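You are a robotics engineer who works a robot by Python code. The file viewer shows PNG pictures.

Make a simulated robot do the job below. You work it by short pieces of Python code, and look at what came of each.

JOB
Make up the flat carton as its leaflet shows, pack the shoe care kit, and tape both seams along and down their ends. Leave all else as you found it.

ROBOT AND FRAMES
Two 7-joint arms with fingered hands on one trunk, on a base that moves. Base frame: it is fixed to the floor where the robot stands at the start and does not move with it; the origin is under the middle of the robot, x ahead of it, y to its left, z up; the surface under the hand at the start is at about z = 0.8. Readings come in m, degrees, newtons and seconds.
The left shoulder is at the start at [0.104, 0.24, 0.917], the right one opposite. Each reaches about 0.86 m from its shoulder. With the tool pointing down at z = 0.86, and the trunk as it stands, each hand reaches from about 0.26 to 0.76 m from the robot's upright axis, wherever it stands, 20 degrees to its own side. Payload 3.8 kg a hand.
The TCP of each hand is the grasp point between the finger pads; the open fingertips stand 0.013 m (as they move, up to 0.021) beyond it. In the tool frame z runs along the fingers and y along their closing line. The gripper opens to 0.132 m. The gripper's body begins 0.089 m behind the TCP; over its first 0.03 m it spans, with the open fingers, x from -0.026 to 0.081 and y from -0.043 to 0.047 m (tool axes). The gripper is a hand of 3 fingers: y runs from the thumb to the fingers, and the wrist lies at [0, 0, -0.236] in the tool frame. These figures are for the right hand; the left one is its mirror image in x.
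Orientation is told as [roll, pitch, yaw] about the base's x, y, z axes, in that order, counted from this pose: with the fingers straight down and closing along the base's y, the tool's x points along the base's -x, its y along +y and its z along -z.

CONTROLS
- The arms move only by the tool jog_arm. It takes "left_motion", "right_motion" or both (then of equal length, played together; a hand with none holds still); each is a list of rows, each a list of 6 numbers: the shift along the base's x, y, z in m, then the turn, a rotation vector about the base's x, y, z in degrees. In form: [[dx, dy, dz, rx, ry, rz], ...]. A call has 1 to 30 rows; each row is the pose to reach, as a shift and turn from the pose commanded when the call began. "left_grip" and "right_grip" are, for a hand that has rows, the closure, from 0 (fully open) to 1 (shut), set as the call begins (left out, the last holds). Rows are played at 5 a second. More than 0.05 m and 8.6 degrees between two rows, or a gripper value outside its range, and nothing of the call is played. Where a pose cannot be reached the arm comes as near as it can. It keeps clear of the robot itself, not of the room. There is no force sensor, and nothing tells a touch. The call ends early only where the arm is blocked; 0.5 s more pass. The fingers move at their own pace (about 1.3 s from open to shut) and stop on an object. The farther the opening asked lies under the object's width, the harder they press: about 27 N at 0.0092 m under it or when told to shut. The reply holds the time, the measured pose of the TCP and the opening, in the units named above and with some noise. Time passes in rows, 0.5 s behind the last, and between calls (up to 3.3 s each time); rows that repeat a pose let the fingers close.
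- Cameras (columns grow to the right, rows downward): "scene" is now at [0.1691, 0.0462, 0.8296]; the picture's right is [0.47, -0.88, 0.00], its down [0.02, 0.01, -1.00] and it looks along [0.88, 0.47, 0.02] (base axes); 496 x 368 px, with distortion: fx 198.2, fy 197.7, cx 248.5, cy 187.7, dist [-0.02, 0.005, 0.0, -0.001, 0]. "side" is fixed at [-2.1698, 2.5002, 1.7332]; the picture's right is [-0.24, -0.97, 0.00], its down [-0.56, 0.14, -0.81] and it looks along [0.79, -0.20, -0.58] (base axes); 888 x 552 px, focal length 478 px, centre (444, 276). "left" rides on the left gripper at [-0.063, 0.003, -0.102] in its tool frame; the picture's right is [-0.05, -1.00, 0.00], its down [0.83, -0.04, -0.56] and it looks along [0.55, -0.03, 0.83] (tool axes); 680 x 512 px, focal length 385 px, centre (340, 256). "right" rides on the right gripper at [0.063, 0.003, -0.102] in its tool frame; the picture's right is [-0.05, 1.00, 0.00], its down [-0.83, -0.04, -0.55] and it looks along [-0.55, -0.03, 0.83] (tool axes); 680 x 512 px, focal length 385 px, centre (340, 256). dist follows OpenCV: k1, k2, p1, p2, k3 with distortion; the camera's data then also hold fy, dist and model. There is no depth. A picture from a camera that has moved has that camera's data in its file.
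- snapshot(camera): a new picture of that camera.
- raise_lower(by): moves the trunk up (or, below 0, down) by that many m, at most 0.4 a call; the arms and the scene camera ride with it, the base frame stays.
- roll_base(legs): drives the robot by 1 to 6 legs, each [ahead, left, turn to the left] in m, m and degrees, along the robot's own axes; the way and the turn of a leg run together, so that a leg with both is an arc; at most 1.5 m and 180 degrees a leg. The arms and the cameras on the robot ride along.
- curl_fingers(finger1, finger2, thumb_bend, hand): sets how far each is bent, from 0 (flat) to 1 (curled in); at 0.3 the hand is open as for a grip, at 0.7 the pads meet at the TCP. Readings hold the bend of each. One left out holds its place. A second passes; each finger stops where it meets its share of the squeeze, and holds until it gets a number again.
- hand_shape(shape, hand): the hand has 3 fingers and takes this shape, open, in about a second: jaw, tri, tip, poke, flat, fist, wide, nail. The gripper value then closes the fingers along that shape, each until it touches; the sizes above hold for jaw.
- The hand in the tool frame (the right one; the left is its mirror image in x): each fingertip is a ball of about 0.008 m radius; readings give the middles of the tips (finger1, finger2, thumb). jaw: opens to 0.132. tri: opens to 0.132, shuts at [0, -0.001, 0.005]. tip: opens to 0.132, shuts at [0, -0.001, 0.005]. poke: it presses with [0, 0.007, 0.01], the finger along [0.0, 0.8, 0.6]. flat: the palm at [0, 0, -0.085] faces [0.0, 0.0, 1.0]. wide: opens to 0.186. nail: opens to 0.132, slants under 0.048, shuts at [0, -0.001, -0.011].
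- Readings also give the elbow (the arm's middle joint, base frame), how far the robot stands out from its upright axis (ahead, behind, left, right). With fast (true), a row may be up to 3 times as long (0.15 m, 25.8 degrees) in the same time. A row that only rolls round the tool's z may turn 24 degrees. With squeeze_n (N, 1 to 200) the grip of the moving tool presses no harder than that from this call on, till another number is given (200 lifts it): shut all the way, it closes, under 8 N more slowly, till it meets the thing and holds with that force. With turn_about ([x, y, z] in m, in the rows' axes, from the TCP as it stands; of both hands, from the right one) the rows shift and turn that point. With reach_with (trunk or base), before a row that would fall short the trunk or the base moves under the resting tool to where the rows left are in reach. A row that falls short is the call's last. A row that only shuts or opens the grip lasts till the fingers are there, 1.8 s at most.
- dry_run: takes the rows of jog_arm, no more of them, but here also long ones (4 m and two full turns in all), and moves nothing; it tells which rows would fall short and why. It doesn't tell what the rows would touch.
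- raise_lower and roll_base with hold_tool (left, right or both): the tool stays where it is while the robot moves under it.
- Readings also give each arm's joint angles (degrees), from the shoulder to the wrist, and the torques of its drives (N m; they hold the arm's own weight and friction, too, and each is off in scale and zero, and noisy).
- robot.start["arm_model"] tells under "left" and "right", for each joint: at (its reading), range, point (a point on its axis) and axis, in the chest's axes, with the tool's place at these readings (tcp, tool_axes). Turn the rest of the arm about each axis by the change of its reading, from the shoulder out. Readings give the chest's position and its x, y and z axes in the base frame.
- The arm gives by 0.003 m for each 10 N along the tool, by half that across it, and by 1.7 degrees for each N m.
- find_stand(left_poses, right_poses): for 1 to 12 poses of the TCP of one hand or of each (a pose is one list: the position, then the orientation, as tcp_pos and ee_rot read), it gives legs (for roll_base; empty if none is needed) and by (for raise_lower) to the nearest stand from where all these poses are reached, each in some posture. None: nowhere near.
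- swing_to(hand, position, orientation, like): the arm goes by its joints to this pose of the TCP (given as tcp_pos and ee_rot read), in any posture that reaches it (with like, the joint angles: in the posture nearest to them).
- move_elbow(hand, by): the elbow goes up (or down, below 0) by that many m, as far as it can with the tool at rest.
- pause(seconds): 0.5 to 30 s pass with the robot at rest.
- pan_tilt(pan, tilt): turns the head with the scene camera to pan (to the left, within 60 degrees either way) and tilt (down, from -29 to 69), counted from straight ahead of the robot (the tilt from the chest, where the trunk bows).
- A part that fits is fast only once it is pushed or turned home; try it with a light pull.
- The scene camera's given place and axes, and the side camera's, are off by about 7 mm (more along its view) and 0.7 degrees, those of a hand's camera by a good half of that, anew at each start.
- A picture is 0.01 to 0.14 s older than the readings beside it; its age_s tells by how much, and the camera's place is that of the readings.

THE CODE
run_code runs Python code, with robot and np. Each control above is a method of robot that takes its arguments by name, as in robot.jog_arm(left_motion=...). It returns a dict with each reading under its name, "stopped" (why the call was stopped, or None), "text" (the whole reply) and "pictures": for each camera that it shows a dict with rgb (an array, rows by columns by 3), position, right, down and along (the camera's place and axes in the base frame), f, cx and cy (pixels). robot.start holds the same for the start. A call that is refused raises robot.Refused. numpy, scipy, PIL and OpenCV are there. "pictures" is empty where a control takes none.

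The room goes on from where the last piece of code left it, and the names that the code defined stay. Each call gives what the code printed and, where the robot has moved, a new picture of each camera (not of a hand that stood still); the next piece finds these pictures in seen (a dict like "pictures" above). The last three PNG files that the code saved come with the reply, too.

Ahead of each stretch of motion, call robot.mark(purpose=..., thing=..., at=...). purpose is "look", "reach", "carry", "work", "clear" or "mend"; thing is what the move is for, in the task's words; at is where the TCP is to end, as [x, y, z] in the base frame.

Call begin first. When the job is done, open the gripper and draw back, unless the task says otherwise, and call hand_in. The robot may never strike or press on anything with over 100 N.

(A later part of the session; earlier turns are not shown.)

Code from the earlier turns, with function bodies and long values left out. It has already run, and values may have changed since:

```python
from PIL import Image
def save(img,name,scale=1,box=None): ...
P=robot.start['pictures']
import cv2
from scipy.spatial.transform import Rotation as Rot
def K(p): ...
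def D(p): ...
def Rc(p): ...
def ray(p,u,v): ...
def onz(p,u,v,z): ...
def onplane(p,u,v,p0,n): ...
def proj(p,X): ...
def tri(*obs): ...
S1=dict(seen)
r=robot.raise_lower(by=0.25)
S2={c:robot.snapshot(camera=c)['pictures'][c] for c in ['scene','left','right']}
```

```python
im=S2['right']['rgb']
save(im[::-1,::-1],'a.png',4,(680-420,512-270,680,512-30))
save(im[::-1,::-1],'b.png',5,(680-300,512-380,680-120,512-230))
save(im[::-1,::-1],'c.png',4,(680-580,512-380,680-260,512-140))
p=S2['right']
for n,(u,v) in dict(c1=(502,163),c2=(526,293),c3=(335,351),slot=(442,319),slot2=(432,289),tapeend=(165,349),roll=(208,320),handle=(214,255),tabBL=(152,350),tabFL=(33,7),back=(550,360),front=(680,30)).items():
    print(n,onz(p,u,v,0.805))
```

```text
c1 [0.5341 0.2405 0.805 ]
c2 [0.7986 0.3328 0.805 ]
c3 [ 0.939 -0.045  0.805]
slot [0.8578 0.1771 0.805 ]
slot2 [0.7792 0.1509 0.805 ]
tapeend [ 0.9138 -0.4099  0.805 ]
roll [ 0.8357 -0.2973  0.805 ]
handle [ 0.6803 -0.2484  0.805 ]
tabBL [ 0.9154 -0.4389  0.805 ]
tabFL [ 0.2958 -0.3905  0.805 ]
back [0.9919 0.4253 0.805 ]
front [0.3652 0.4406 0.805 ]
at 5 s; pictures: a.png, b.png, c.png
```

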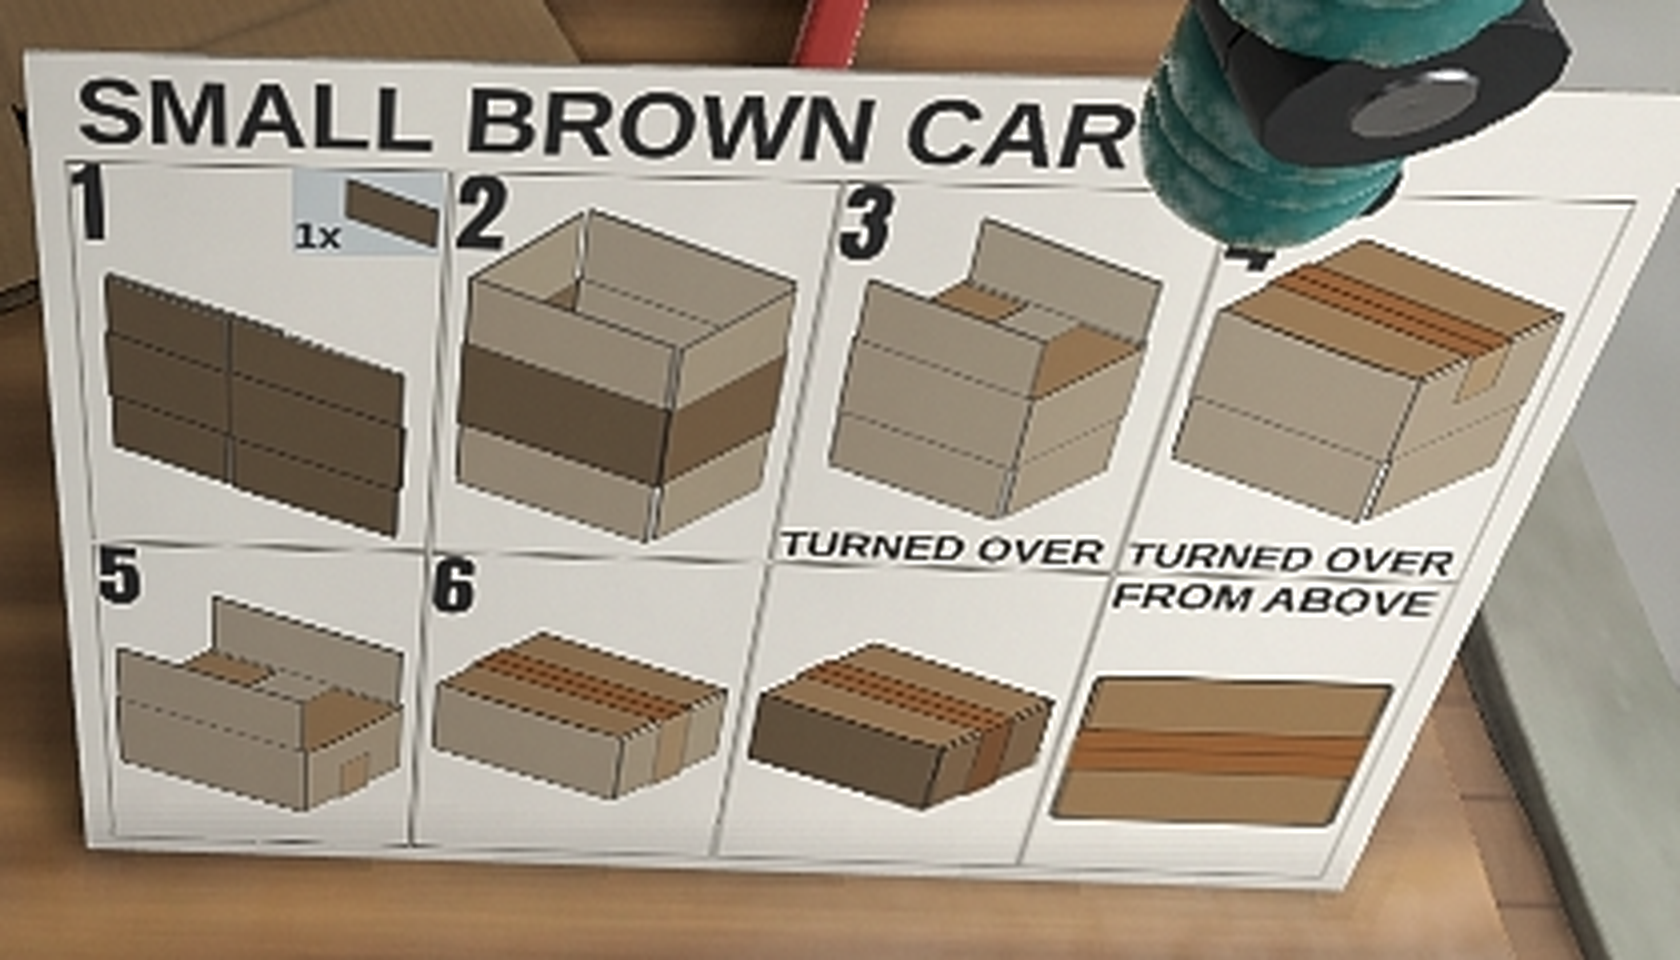

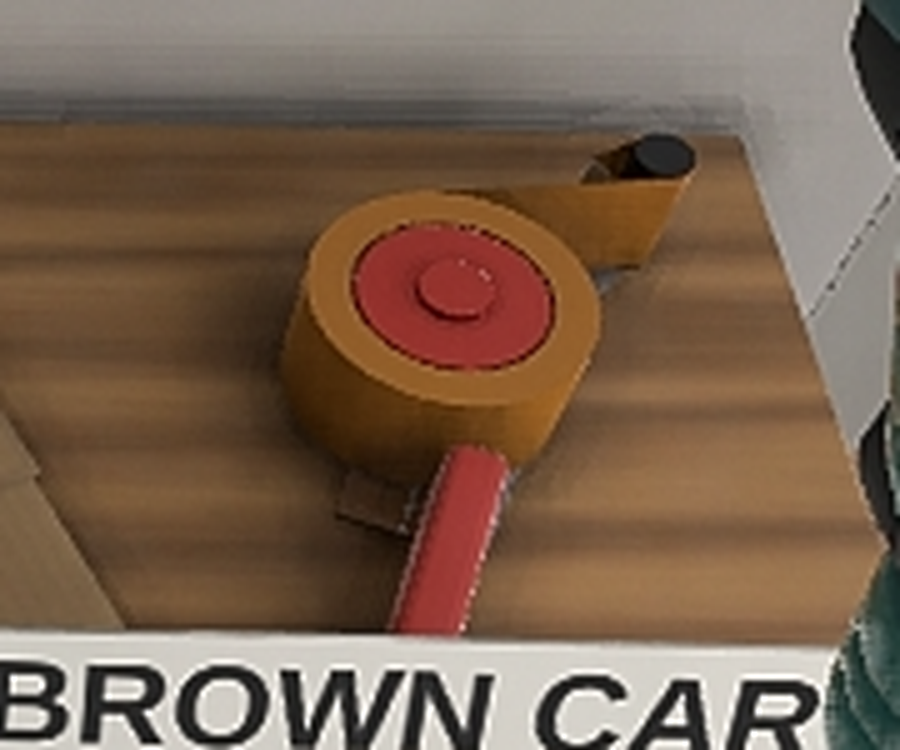

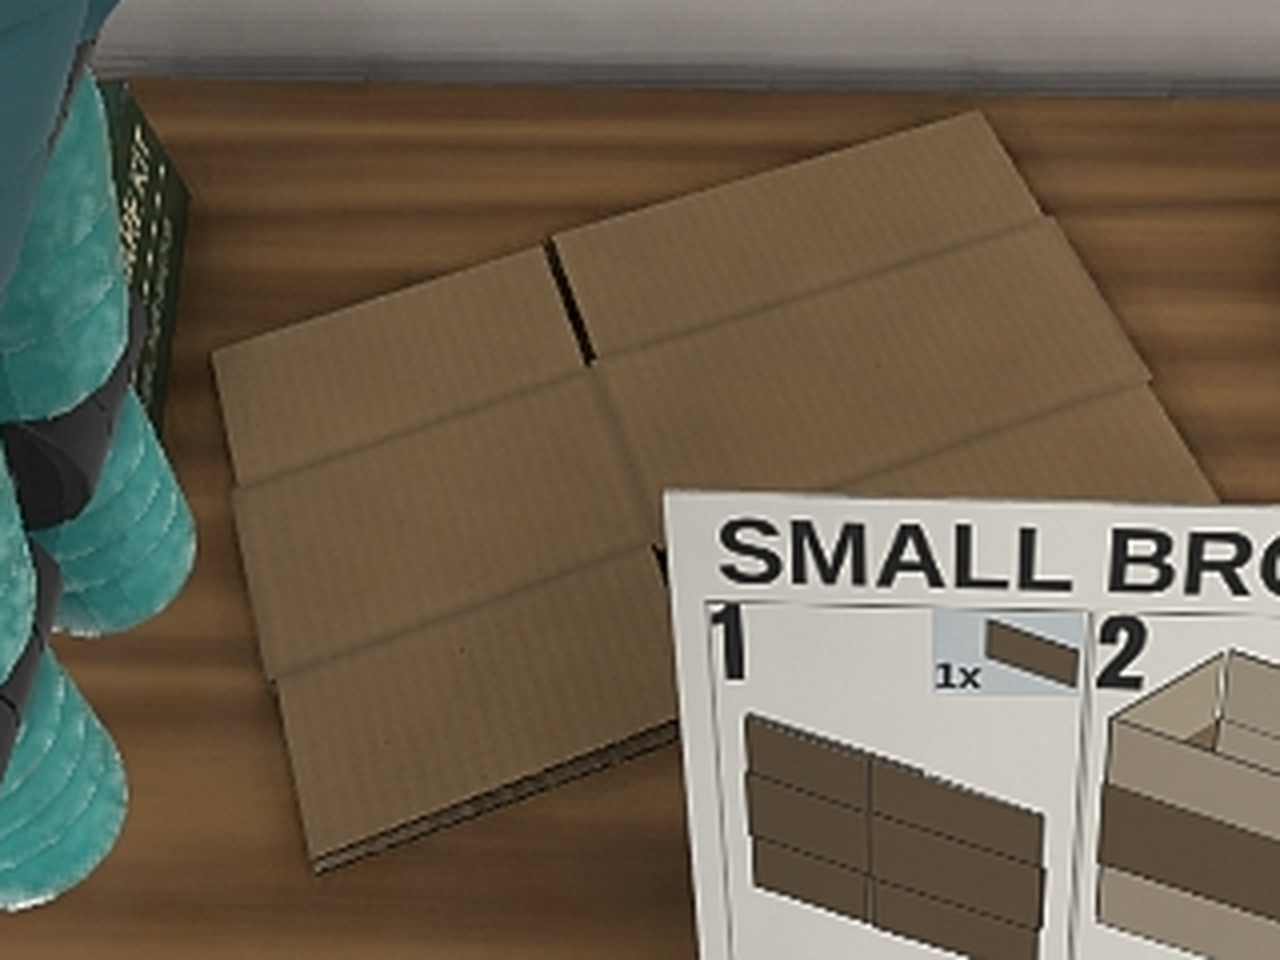

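```python
from scipy.spatial.transform import Slerp
from scipy.optimize import least_squares
R0=np.diag([-1.,1,-1])
def RPY(r,p,y): return Rot.from_euler('xyz',[r,p,y],degrees=True).as_matrix()@R0
def toRPY(R): return Rot.from_matrix(R@R0).as_euler('xyz',degrees=True)
def rv(axis,deg):
    a=np.array(axis,float); return Rot.from_rotvec(a/np.linalg.norm(a)*np.radians(deg)).as_matrix()
def unit(v): v=np.array(v,float); return v/np.linalg.norm(v)
def frame(z,y):
    z=unit(z); y=np.array(y,float); y=unit(y-z*np.dot(y,z)); return np.stack([np.cross(y,z),y,z],1)
def ang(Ra,Rb): return np.degrees(np.linalg.norm(Rot.from_matrix(Ra@Rb.T).as_rotvec()))
ST={'r':r}; CMD={}
def meas(h,r=None):
    r=r or ST['r']; return np.array(r[h+'_tcp_pos'],float),RPY(*r[h+'_ee_rot'])
def sync(hs=('left','right')):
    for h in hs: CMD[h]=meas(h)
sync()
AM=robot.start['arm_model']
def chest(r=None):
    r=r or ST['r']; return np.array(r['chest position']),np.array(r['chest axes']).T
def fk(h,q,ch=None):
    m=AM[h]; c,Rch=ch or chest(); R=np.eye(3); t=np.zeros(3); pts=[]
    for i in range(7):
        p=np.array(m['point'][i]); pts.append(R@p+t)
        Ri=rv(m['axis'][i],q[i]-m['at'][i]); t=R@(p-Ri@p)+t; R=R@Ri
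    tcp=R@np.array(m['tcp'])+t; Rt=R@np.array(m['tool_axes']).T
    return c+Rch@tcp,Rch@Rt,[c+Rch@p for p in pts]
for h in ('left','right'):
    a=fk(h,r[h+'_joint angles']); print(h,a[0],toRPY(a[1]),a[2][3],r[h+'_tcp_pos'],r[h+'_elbow'])
def ik(h,p,R,q0=None,ch=None,w=0.002,margin=3):
    q0=np.array(ST['r'][h+'_joint angles'] if q0 is None else q0,float); rg=np.array(AM[h]['range'])
    lo,hi=rg[:,0]+margin,rg[:,1]-margin; q0=np.clip(q0,lo+1e-3,hi-1e-3)
    def f(q):
        a,b,_=fk(h,q,ch); return np.r_[(a-p)*1000,np.degrees(Rot.from_matrix(b@R.T).as_rotvec())*3,(q-q0)*w*10]
    s=least_squares(f,q0,bounds=(lo,hi),max_nfev=60); return s.x,np.linalg.norm(s.fun[:3]),np.linalg.norm(s.fun[3:6])/3
def interp(a,b,s):
    d=Rot.from_matrix(b[1]@a[1].T).as_rotvec()
    return a[0]+(b[0]-a[0])*s,Rot.from_rotvec(d*s).as_matrix()@a[1]
def nsteps(a,b,dl,da): return max(1,int(np.ceil(max(np.linalg.norm(b[0]-a[0])/dl,ang(a[1],b[1])/da)-1e-9)))
def path(start,wps,dl=0.04,da=7.5):
    out=[];a=start
    for b in wps:
        b=(np.array(b[0],float),b[1]); n=nsteps(a,b,dl,da)
        out+=[interp(a,b,(i+1)/n) for i in range(n)]; a=b
    return out
def rows_of(c,poses): return [[float(x) for x in np.r_[p-c[0],np.degrees(Rot.from_matrix(R@c[1].T).as_rotvec())]] for p,R in poses]
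def resample(start,poses,n):
    L=[start]+list(poses); m=len(L)-1; out=[]
    for i in range(1,n+1):
        s=i*m/n; k=min(int(s),m-1); out.append(interp(L[k],L[k+1],s-k))
    return out
KNOWN=set(r.keys())
def report(r,hs=('left','right')):
    for h in hs:
        p,R=meas(h,r); print(h,'tcp',p,'rpy',r[h+'_ee_rot'],'err mm',np.round((p-CMD[h][0])*1000,1),'deg',round(ang(R,CMD[h][1]),1),'w',r[h+'_gripper_width'],'\n   q',r[h+'_joint angles'],'elb',r[h+'_elbow'],'tq',r[h+'_joint torques'])
    ex={k:v for k,v in r.items() if k not in KNOWN}
    print('t',r['time_s'],'stopped',r['stopped'],ex,'chest',r['chest position'],'base',r['robot x, y, heading'])
def play(left=None,right=None,lg=None,rg=None,quiet=False,**kw):
    seq={h:s for h,s in (('left',left),('right',right)) if s}
    n=max(len(s) for s in seq.values())
    for h in seq:
        if len(seq[h])<n: seq[h]=resample(CMD[h],seq[h],n)
    for i in range(0,n,30):
        a=dict(kw)
        for h,s in seq.items():
            a[h+'_motion']=rows_of(CMD[h],s[i:i+30]); g=lg if h=='left' else rg
            if g is not None and i==0: a[h+'_grip']=float(g)
        r=robot.jog_arm(**a); ST['r']=r
        for h,s in seq.items(): CMD[h]=s[i:i+30][-1]
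        ex=[k for k in r if k not in KNOWN]
        if r['stopped'] or any('short' in k for k in ex):
            report(r,seq.keys()); print('!!! STOPPED/SHORT'); print(r['text'][-500:]); ST['bad']=True; return r
    ST['bad']=False
    if not quiet: report(r,seq.keys())
    return r
def go(left=None,right=None,dl=0.04,da=7.5,**kw):
    return play(path(CMD['left'],left,dl,da) if left else None,path(CMD['right'],right,dl,da) if right else None,**kw)
def dry(left=None,right=None):
    a={}
    seq={h:s for h,s in (('left',left),('right',right)) if s}
    n=min(30,max(len(s) for s in seq.values()))
    for h,s in seq.items():
        s=[(np.array(p,float),R) for p,R in s]
        a[h+'_motion']=rows_of(CMD[h],resample(CMD[h],s,n) if len(s)!=n else s)
    d=robot.dry_run(**a); return d['text']
def snap(*cs): return {c:robot.snapshot(camera=c)['pictures'][c] for c in (cs or ('scene','left','right','side'))}
print(dry(right=[([0.58,-0.2,1.2],RPY(0,0,0)),([0.64,-0.27,1.05],RPY(0,10,0))]))
print(dry(right=[([0.58,-0.2,1.2],RPY(0,0,0)),([0.66,-0.27,1.03],RPY(0,-5,0))]))
save(P['scene'],'a.png',12,(240,185,330,220))
```

```text
left [0.4184 0.4623 1.2195] [-0.0807  0.2935 -0.0158] [0.1259 0.4324 1.4079] [0.419, 0.462, 1.2204] [0.1255, 0.4324, 1.4089]
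right [ 0.3738 -0.0034  1.2836] [-0.0558  0.3637 -0.1087] [ 0.2994 -0.2567  1.3808] [0.3742, -0.0018, 1.2854] [0.2963, -0.2575, 1.3818]
right hand would fall short: row 2 (row 2: the arm is stretched; short by 0.067 m and 4.0 degrees; the last pose is in reach with the trunk moved by -0.1 m; with reach_with the robot looks for a place from which the rows are in reach)
right fingertips at the last pose, as now bent (base frame): [[0.625, -0.197, 1.049], [0.648, -0.197, 1.045], [0.637, -0.346, 1.047]]
every row is in reach
right fingertips at the last pose, as now bent (base frame): [[0.646, -0.197, 1.026], [0.67, -0.197, 1.028], [0.658, -0.346, 1.027]]
at 5 s; pictures: scene, side, a.png
```

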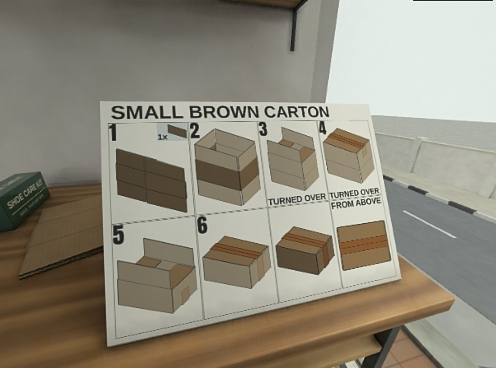

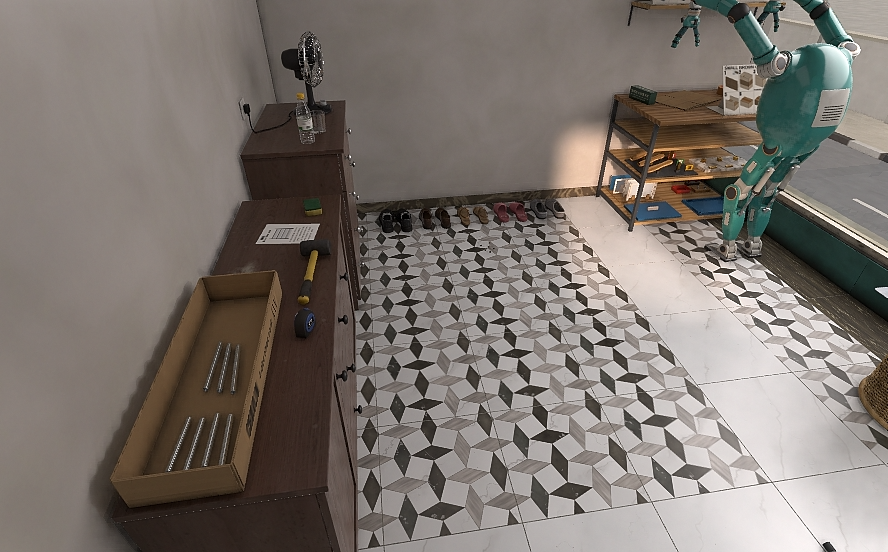

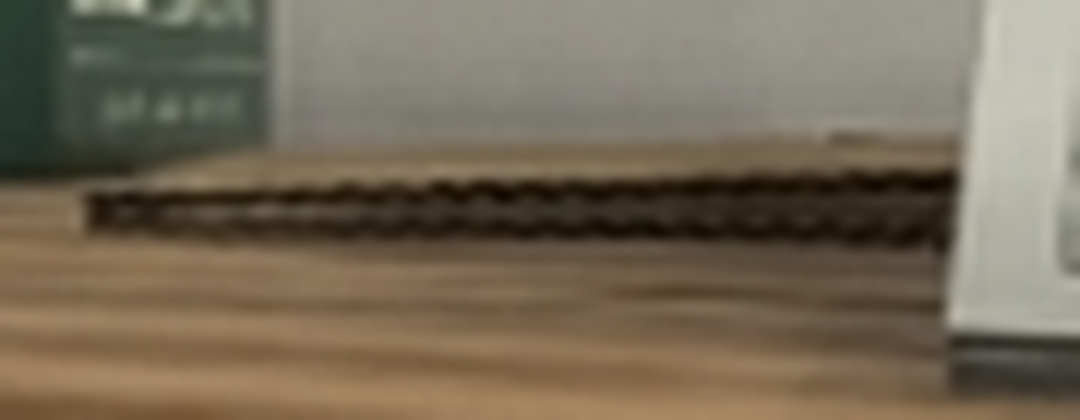

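```python
robot.mark(purpose='look',thing='tape gun',at=[0.66,-0.27,1.03])
go(right=[([0.58,-0.17,1.19],RPY(0,0,0))])
G1=snap('right')['right']
go(right=[([0.66,-0.27,1.03],RPY(0,-5,0))])
G2=snap('right')['right']
save(G1['rgb'][::-1,::-1],'a.png',2)
save(G2['rgb'][::-1,::-1],'b.png',2)
```

```text
right tcp [ 0.5755 -0.1729  1.1906] rpy [0.3, -0.4, 0.0] err mm [-4.5 -2.9  0.6] deg 0.5 w 0.1321 
   q [120.3, 43.5, -83.6, 47.8, 109.8, -105.5, -58.3] elb [0.3194, -0.2971, 1.3382] tq [15.7, 4.83, 4.2, -1.57, -0.1, 0.13, 0.07]
t 7.4 stopped None {"right joints allow a turn about the tool's z of": [240.0, -110.0]} chest [-0.0101, 0.0013, 1.1763] base [0.0004, -0.0019, 0.0]
right tcp [ 0.6557 -0.2691  1.0322] rpy [0.0, -5.3, 0.0] err mm [-4.3  0.9  2.2] deg 0.3 w 0.1321 
   q [102.0, 41.9, -83.5, 35.8, 100.6, -88.0, -74.9] elb [0.3391, -0.3169, 1.2477] tq [17.27, 5.82, 3.72, -0.9, -0.11, 0.22, 0.04]
t 9.1 stopped None {"right joints allow a turn about the tool's z of": [250.0, -90.0]} chest [-0.0119, 0.0009, 1.1795] base [0.0004, -0.0019, 0.0]
at 9 s; pictures: scene, right, side, a.png, b.png
```

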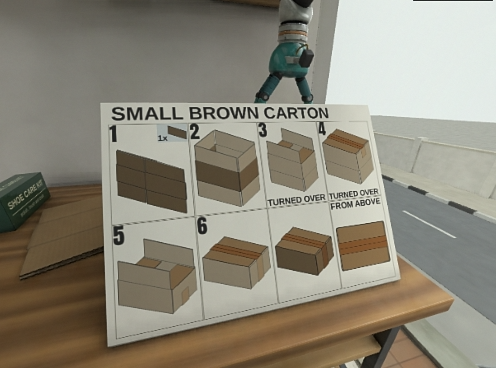

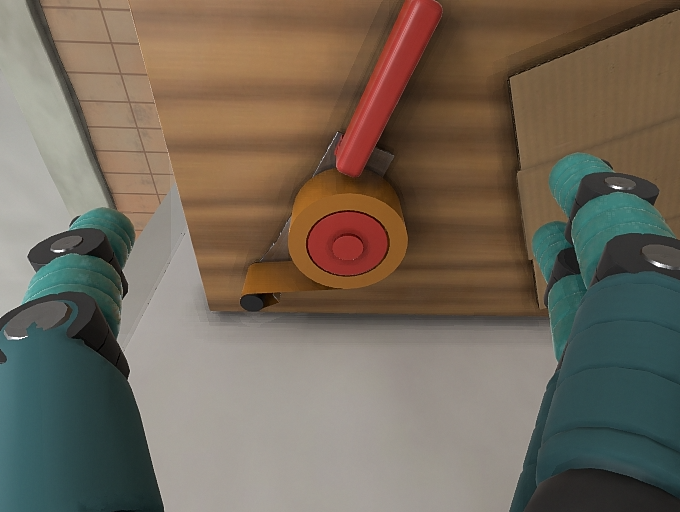

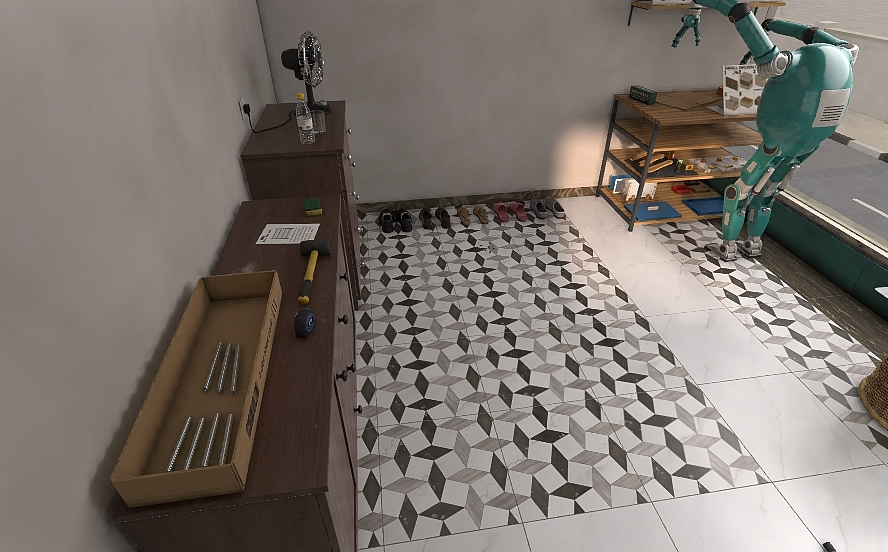

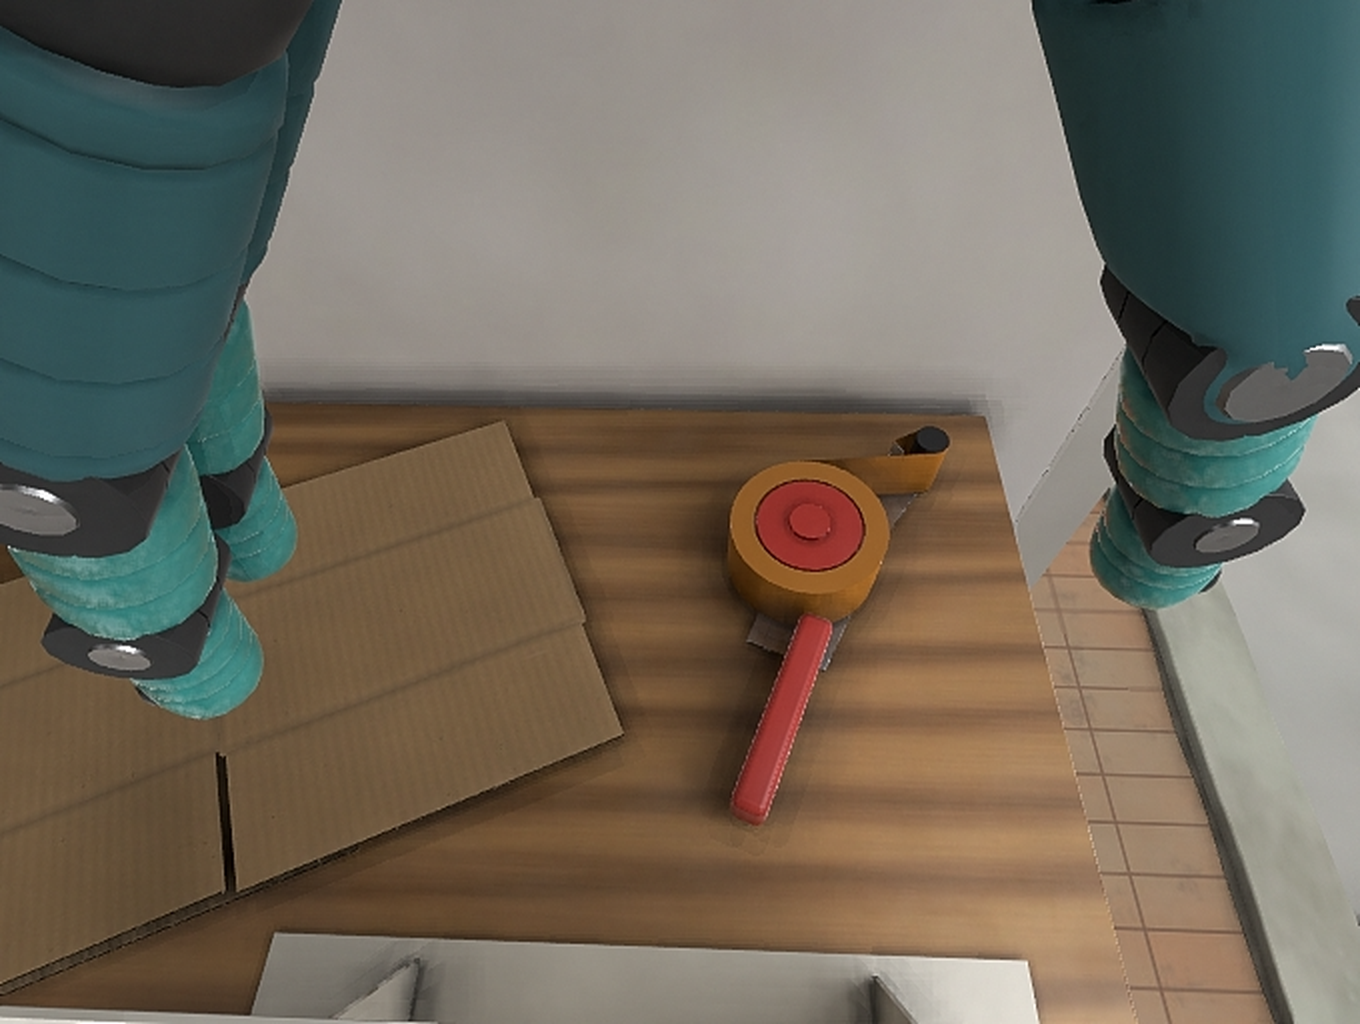

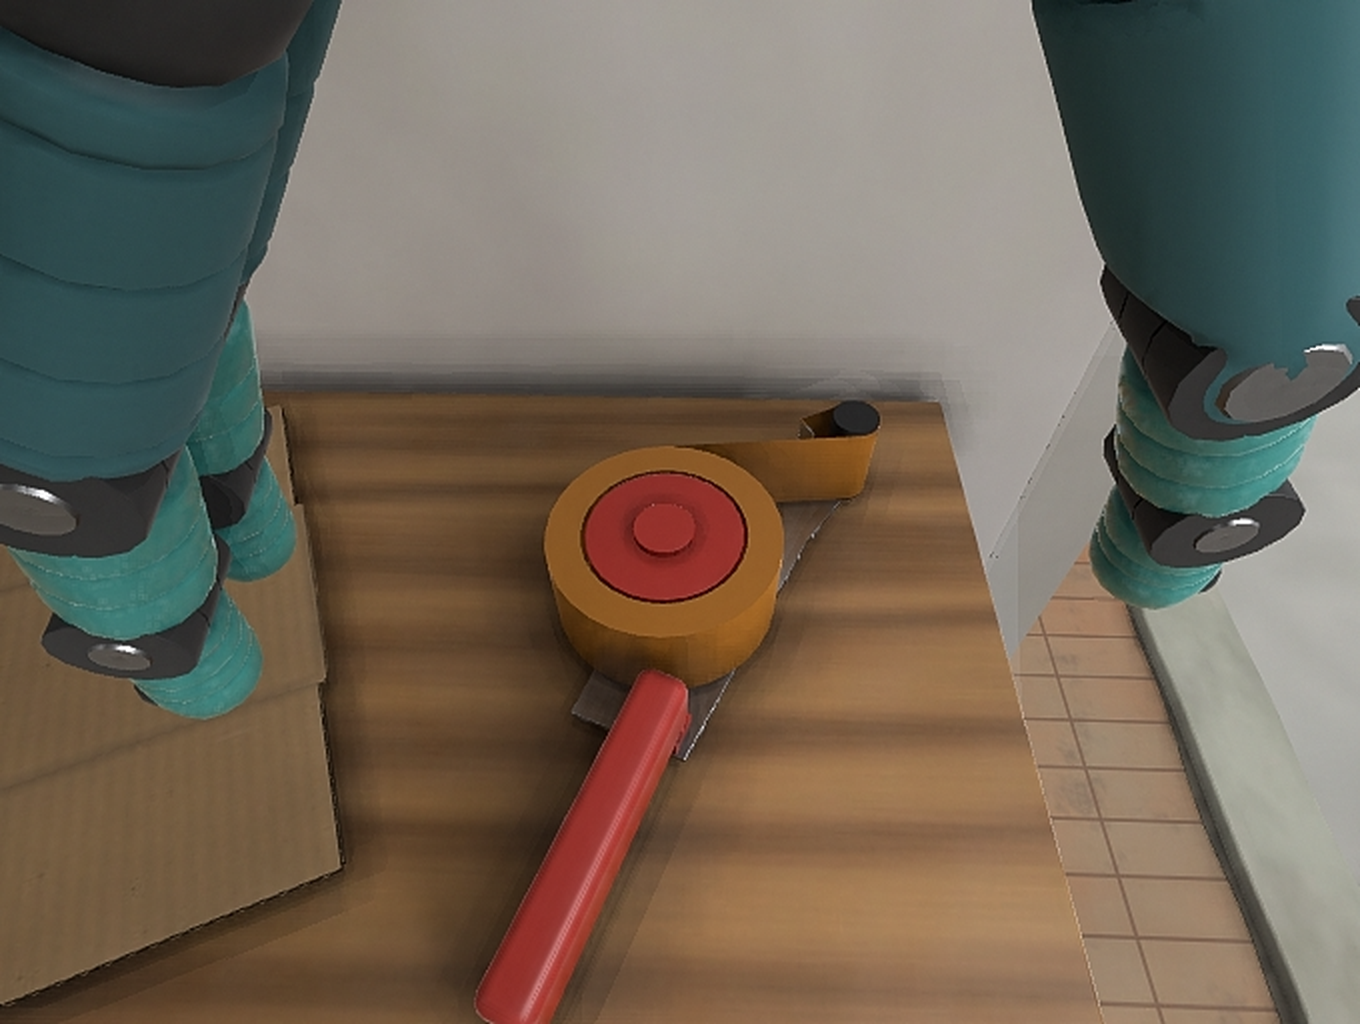

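```python
def avgsnap(c,n=6):
    ps=[robot.snapshot(camera=c)['pictures'][c] for _ in range(n)]
    p=dict(ps[-1]); p['rgb']=np.mean([q['rgb'].astype(float) for q in ps],0); return p
G2b=avgsnap('right')
print(G2['position'],G2b['position'])
def zoom(p,box,s,name,flip=False,gain=1.0,marks=None,lines=None):
    from PIL import ImageDraw
    a=np.clip(np.asarray(p['rgb'],float)*gain,0,255).astype(np.uint8)
    x0,y0,x1,y1=box
    im=Image.fromarray(a).crop(box).resize((int((x1-x0)*s),int((y1-y0)*s)),Image.BICUBIC)
    d=ImageDraw.Draw(im); step=10 if (x1-x0)<=160 else (20 if (x1-x0)<=340 else 50)
    T=lambda u,v:((u+0.5-x0)*s,(v+0.5-y0)*s)
    for x in range((x0//step+1)*step,x1,step):
        X=T(x,0)[0]; d.line([(X,0),(X,8)],fill=(255,255,0)); d.text((X+2,8),str(x),fill=(255,255,0))
    for y in range((y0//step+1)*step,y1,step):
        Y=T(0,y)[1]; d.line([(0,Y),(8,Y)],fill=(255,255,0)); d.text((10,Y-5),str(y),fill=(255,255,0))
    if marks is not None:
        for X in np.atleast_2d(marks):
            u,v=T(*proj(p,X)); d.ellipse([u-3,v-3,u+3,v+3],outline=(255,0,255))
    if lines is not None:
        for L in lines:
            L=np.array(L); pts=np.vstack([np.linspace(L[i],L[i+1],8) for i in range(len(L)-1)])
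            pts=pts[((pts-p['position'])@p['along'])>0.02]
            if len(pts)>1: d.line([T(*uv) for uv in proj(p,pts)],fill=(0,255,255))
    im.save(name)
zoom(G2b,(225,245,345,325),10,'a.png',gain=1.6)
zoom(G1,(195,255,295,310),12,'b.png',gain=1.6)
f=lambda u,v:(679.5-u/2+0.25-0.5,511.5-v/2+0.25-0.5)
T={}
for n,a,b in [('rollertop',(931,440),(856,417)),('hub',(810,520),(664,527)),('plateL',(747,641),(572,713)),('plateR',(828,670),(684,760)),('handle_front',(815,620),(662,677)),('cartonFR',(624,735),(341,869)),('tableBR',(984,416),(942,403)),('cartonBR',(503,421),(281,407)),('notch',(583,623),(320,684))]:
    T[n]=tri((G1,*f(*a)),(G2,*f(*b))); print(n,T[n])
```

```text
[ 0.5848 -0.2657  1.128 ] [ 0.5848 -0.2657  1.128 ]
rollertop (array([ 0.8562, -0.3655,  0.8616]), [0.0008, 0.0008])
hub (array([ 0.7935, -0.2685,  0.8602]), [0.0006, 0.0006])
plateL (array([ 0.7353, -0.2238,  0.8009]), [0.001, 0.001])
plateR (array([ 0.7049, -0.2728,  0.8166]), [0.0011, 0.0011])
handle_front (array([ 0.7301, -0.2649,  0.8406]), [0.0015, 0.0015])
cartonFR (array([ 0.6713, -0.1384,  0.8102]), [0.0013, 0.0013])
tableBR (array([ 0.9269, -0.4431,  0.8016]), [0.0009, 0.0009])
cartonBR (array([ 0.9402, -0.0411,  0.8068]), [0.0006, 0.0006])
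notch (array([ 0.7506, -0.1113,  0.8105]), [0.0012, 0.0012])
at 9 s; pictures: a.png, b.png
```

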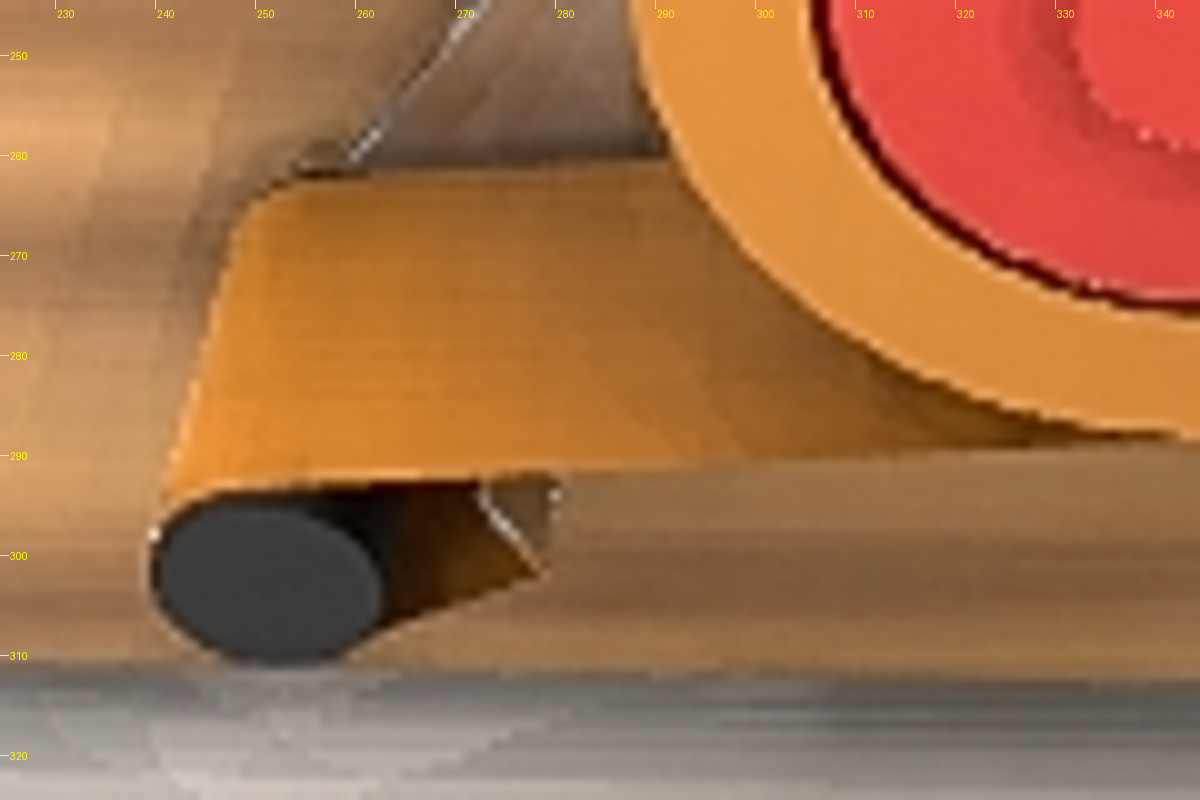

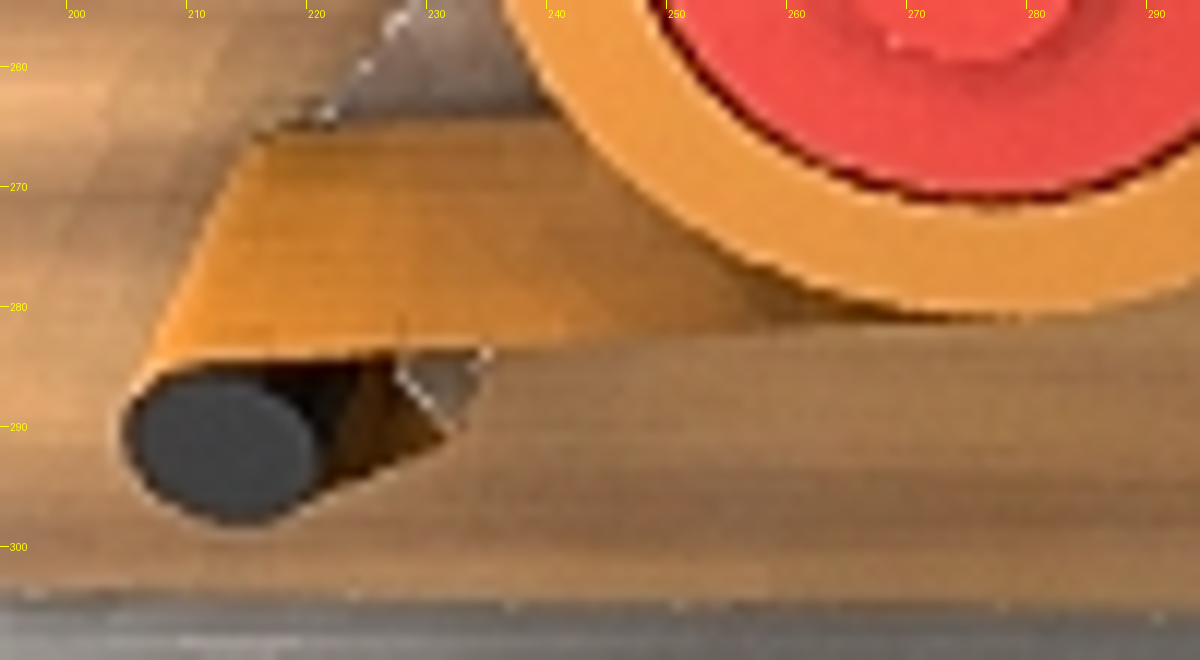

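```python
def ortho(p,z,xr,yr,res,name=None,gain=1.0,grid=0.05,marks=None):
    from PIL import ImageDraw
    xs=np.arange(xr[1],xr[0],-res); ys=np.arange(yr[1],yr[0],-res)
    X,Y=np.meshgrid(xs,ys,indexing='ij'); Pn=np.stack([X,Y,np.full_like(X,z)],-1).reshape(-1,3)
    c=(Pn-p['position'])@Rc(p); x=c[:,0]/c[:,2]; y=c[:,1]/c[:,2]; d=D(p); r2=x*x+y*y; k=1+d[0]*r2+d[1]*r2*r2
    xd=x*k+2*d[2]*x*y+d[3]*(r2+2*x*x); yd=y*k+d[2]*(r2+2*y*y)+2*d[3]*x*y
    u=xd*p['f']+p['cx']; v=yd*p.get('fy',p['f'])+p['cy']; u[c[:,2]<=0]=-1e4
    a=cv2.remap(np.clip(np.asarray(p['rgb'],float)*gain,0,255).astype(np.uint8),u.reshape(X.shape).astype(np.float32),v.reshape(X.shape).astype(np.float32),cv2.INTER_CUBIC)
    im=Image.fromarray(a); dr=ImageDraw.Draw(im)
    for gx in np.arange(np.ceil(xr[0]/grid)*grid,xr[1],grid):
        V=(xr[1]-gx)/res; dr.text((2,V-5),'%.2f'%gx,fill=(255,255,0))
        for gy in np.arange(np.ceil(yr[0]/grid)*grid,yr[1],grid):
            U=(yr[1]-gy)/res; dr.line([(U-3,V),(U+3,V)],fill=(0,255,255)); dr.line([(U,V-3),(U,V+3)],fill=(0,255,255))
    for gy in np.arange(np.ceil(yr[0]/grid)*grid,yr[1],grid): dr.text(((yr[1]-gy)/res-12,2),'%.2f'%gy,fill=(255,255,0))
    if marks is not None:
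        for m in np.atleast_2d(marks):
            U,V=(yr[1]-m[1])/res,(xr[1]-m[0])/res; dr.ellipse([U-3,V-3,U+3,V+3],outline=(255,0,255))
    if name: im.save(name)
    return im
ortho(G2b,0.858,(0.56,0.90),(-0.42,-0.16),0.00033,'a.png',1.3,0.02)
ortho(G1,0.84,(0.56,0.90),(-0.42,-0.16),0.00033,'b.png',1.3,0.02)
ortho(S2['right'],0.809,(0.3,1.05),(-0.5,0.55),0.001,'c.png',1.2)
print('blade',tri((G2b,278.7,302),(G1,232,290.8)), 'roller',tri((G2b,251,302.7),(G1,212.7,292)))
for z in (0.856,0.86): print(z,'blade',onz(G2b,278.7,302,z),'bladeback',onz(G2b,272.3,293,z),'roller',onz(G2b,251,302.7,z),onz(G2b,239.5,301,z),onz(G2b,262.7,304.5,z))
```

```text
blade (array([ 0.8558, -0.3384,  0.8627]), [0.0005, 0.0005]) roller (array([ 0.8573, -0.3667,  0.8611]), [0.0, 0.0])
0.856 blade [ 0.8631 -0.3406  0.856 ] bladeback [ 0.8501 -0.345   0.856 ] roller [ 0.8625 -0.3687  0.856 ] [ 0.8595 -0.3797  0.856 ] [ 0.8658 -0.3574  0.856 ]
0.86 blade [ 0.859  -0.3395  0.86  ] bladeback [ 0.8462 -0.3438  0.86  ] roller [ 0.8585 -0.3672  0.86  ] [ 0.8554 -0.378   0.86  ] [ 0.8617 -0.356   0.86  ]
at 9 s; pictures: a.png, b.png, c.png
```

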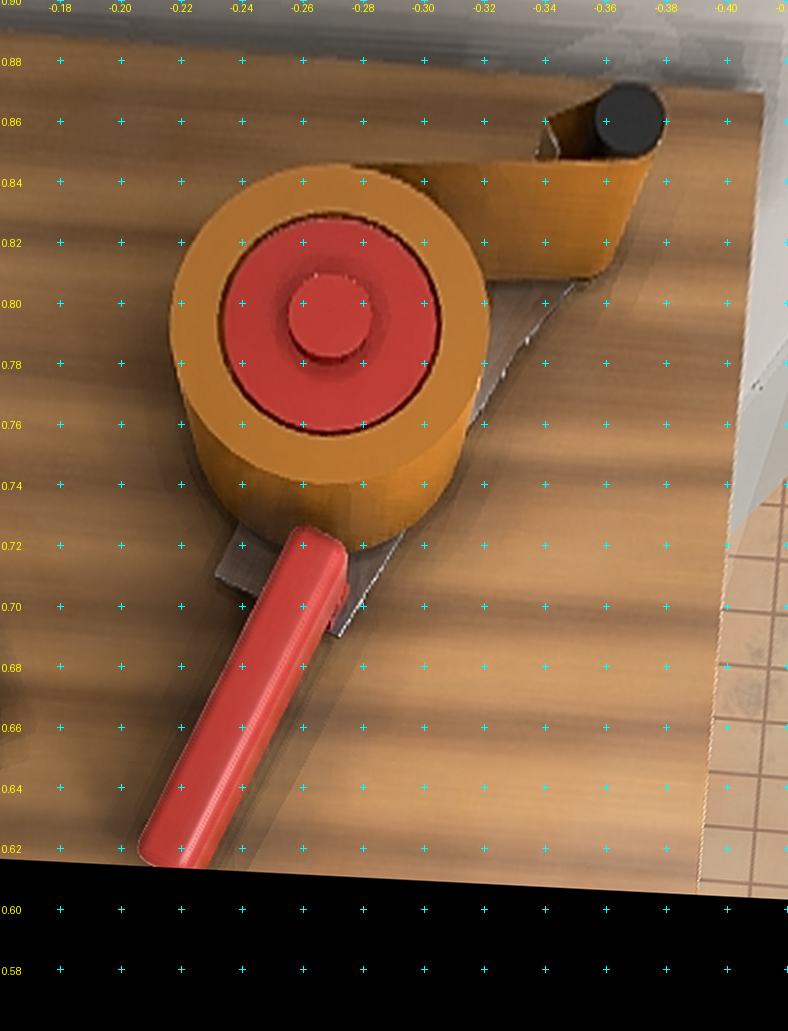

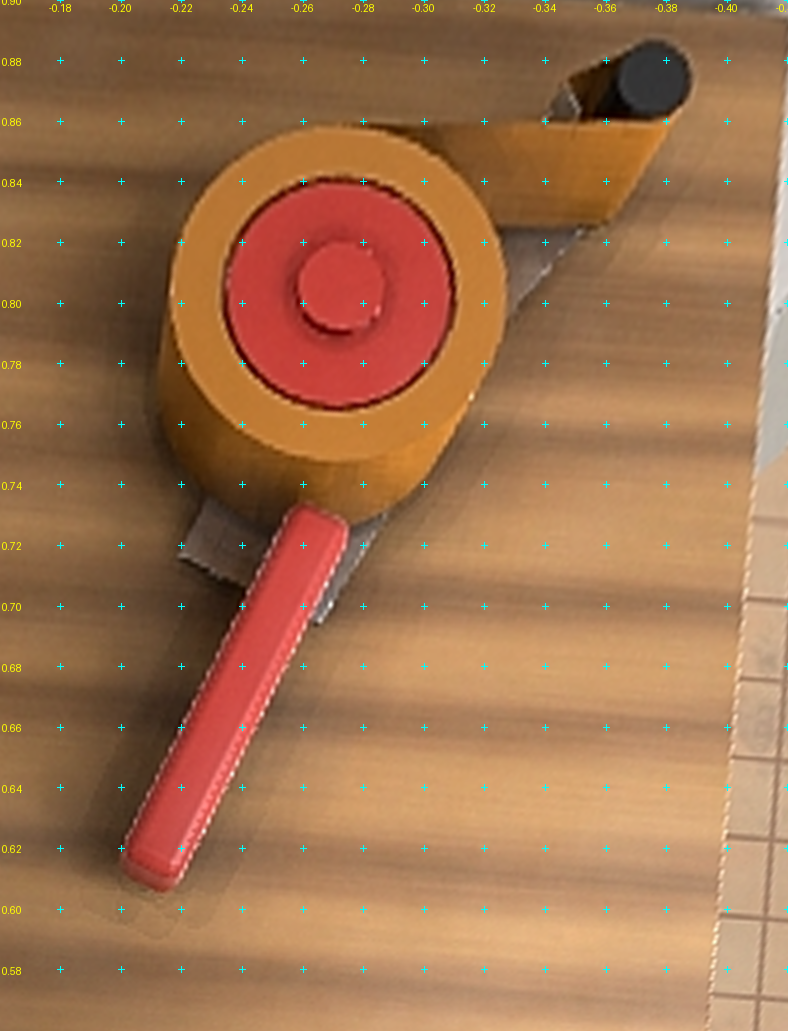

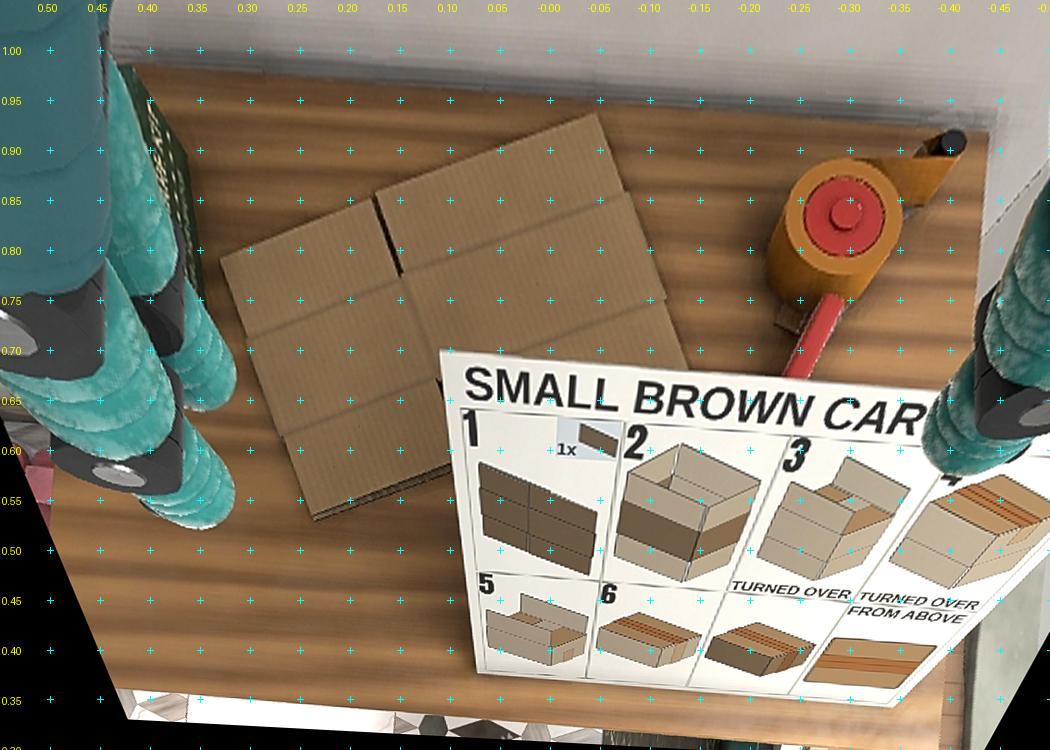

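```python
pr=S2['right']; ps=S2['scene']
print('leaf TL',tri((pr,414,256),(ps,100,101),(P['scene'],339,51)))
print('leaf BL',tri((pr,398.5,58),(ps,107,346),(P['right'],436,96)))
print('leaf BR',tri((pr,84,47.5),(ps,401,279)))
print('leaf base back L',onz(G1,*f(274,933),0.805),'R',onz(G1,*f(1028,961),0.805))
print('slot near',onz(G1,*f(229,891),0.813),onz(G1,*f(221,754),0.813))
for n,(u,v) in dict(FL=(502,165),BL=(526.5,293.5),notchL1=(510.5,211.5),notchL2=(521.5,259)).items(): print(n,onz(pr,u,v,0.8065))
print('shelf bracket R', ray(ps,293,10), 'wall base',onz(G2,400,322,0.8))
zoom(pr,(400,140,560,310),7,'a.png',gain=1.3)
zoom(G1,(340,0,680,310),4,'b.png',gain=1.3)
zoom(G2b,(480,0,600,320),4,'c.png',gain=1.5)
```

```text
leaf TL (array([0.5259, 0.0642, 1.0689]), [0.0029, 0.0029, 0.0023])
leaf BL (array([0.3754, 0.0724, 0.824 ]), [0.001, 0.0038, 0.0035])
leaf BR (array([ 0.3462, -0.3386,  0.81  ]), [0.004, 0.004])
leaf base back L [0.5701 0.0586 0.805 ] R [ 0.5353 -0.3574  0.805 ]
slot near [0.5917 0.0855 0.813 ] [0.6704 0.112  0.813 ]
FL [0.5368 0.2405 0.8065]
BL [0.7986 0.3332 0.8065]
notchL1 [0.6192 0.2691 0.8065]
notchL2 [0.7171 0.3071 0.8065]
shelf bracket R (array([ 0.2043, -0.0308,  1.0668]), array([ 0.8332, -0.4453,  0.3278])) wall base [ 0.9654 -0.2069  0.8   ]
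at 9 s; pictures: a.png, b.png, c.png
```

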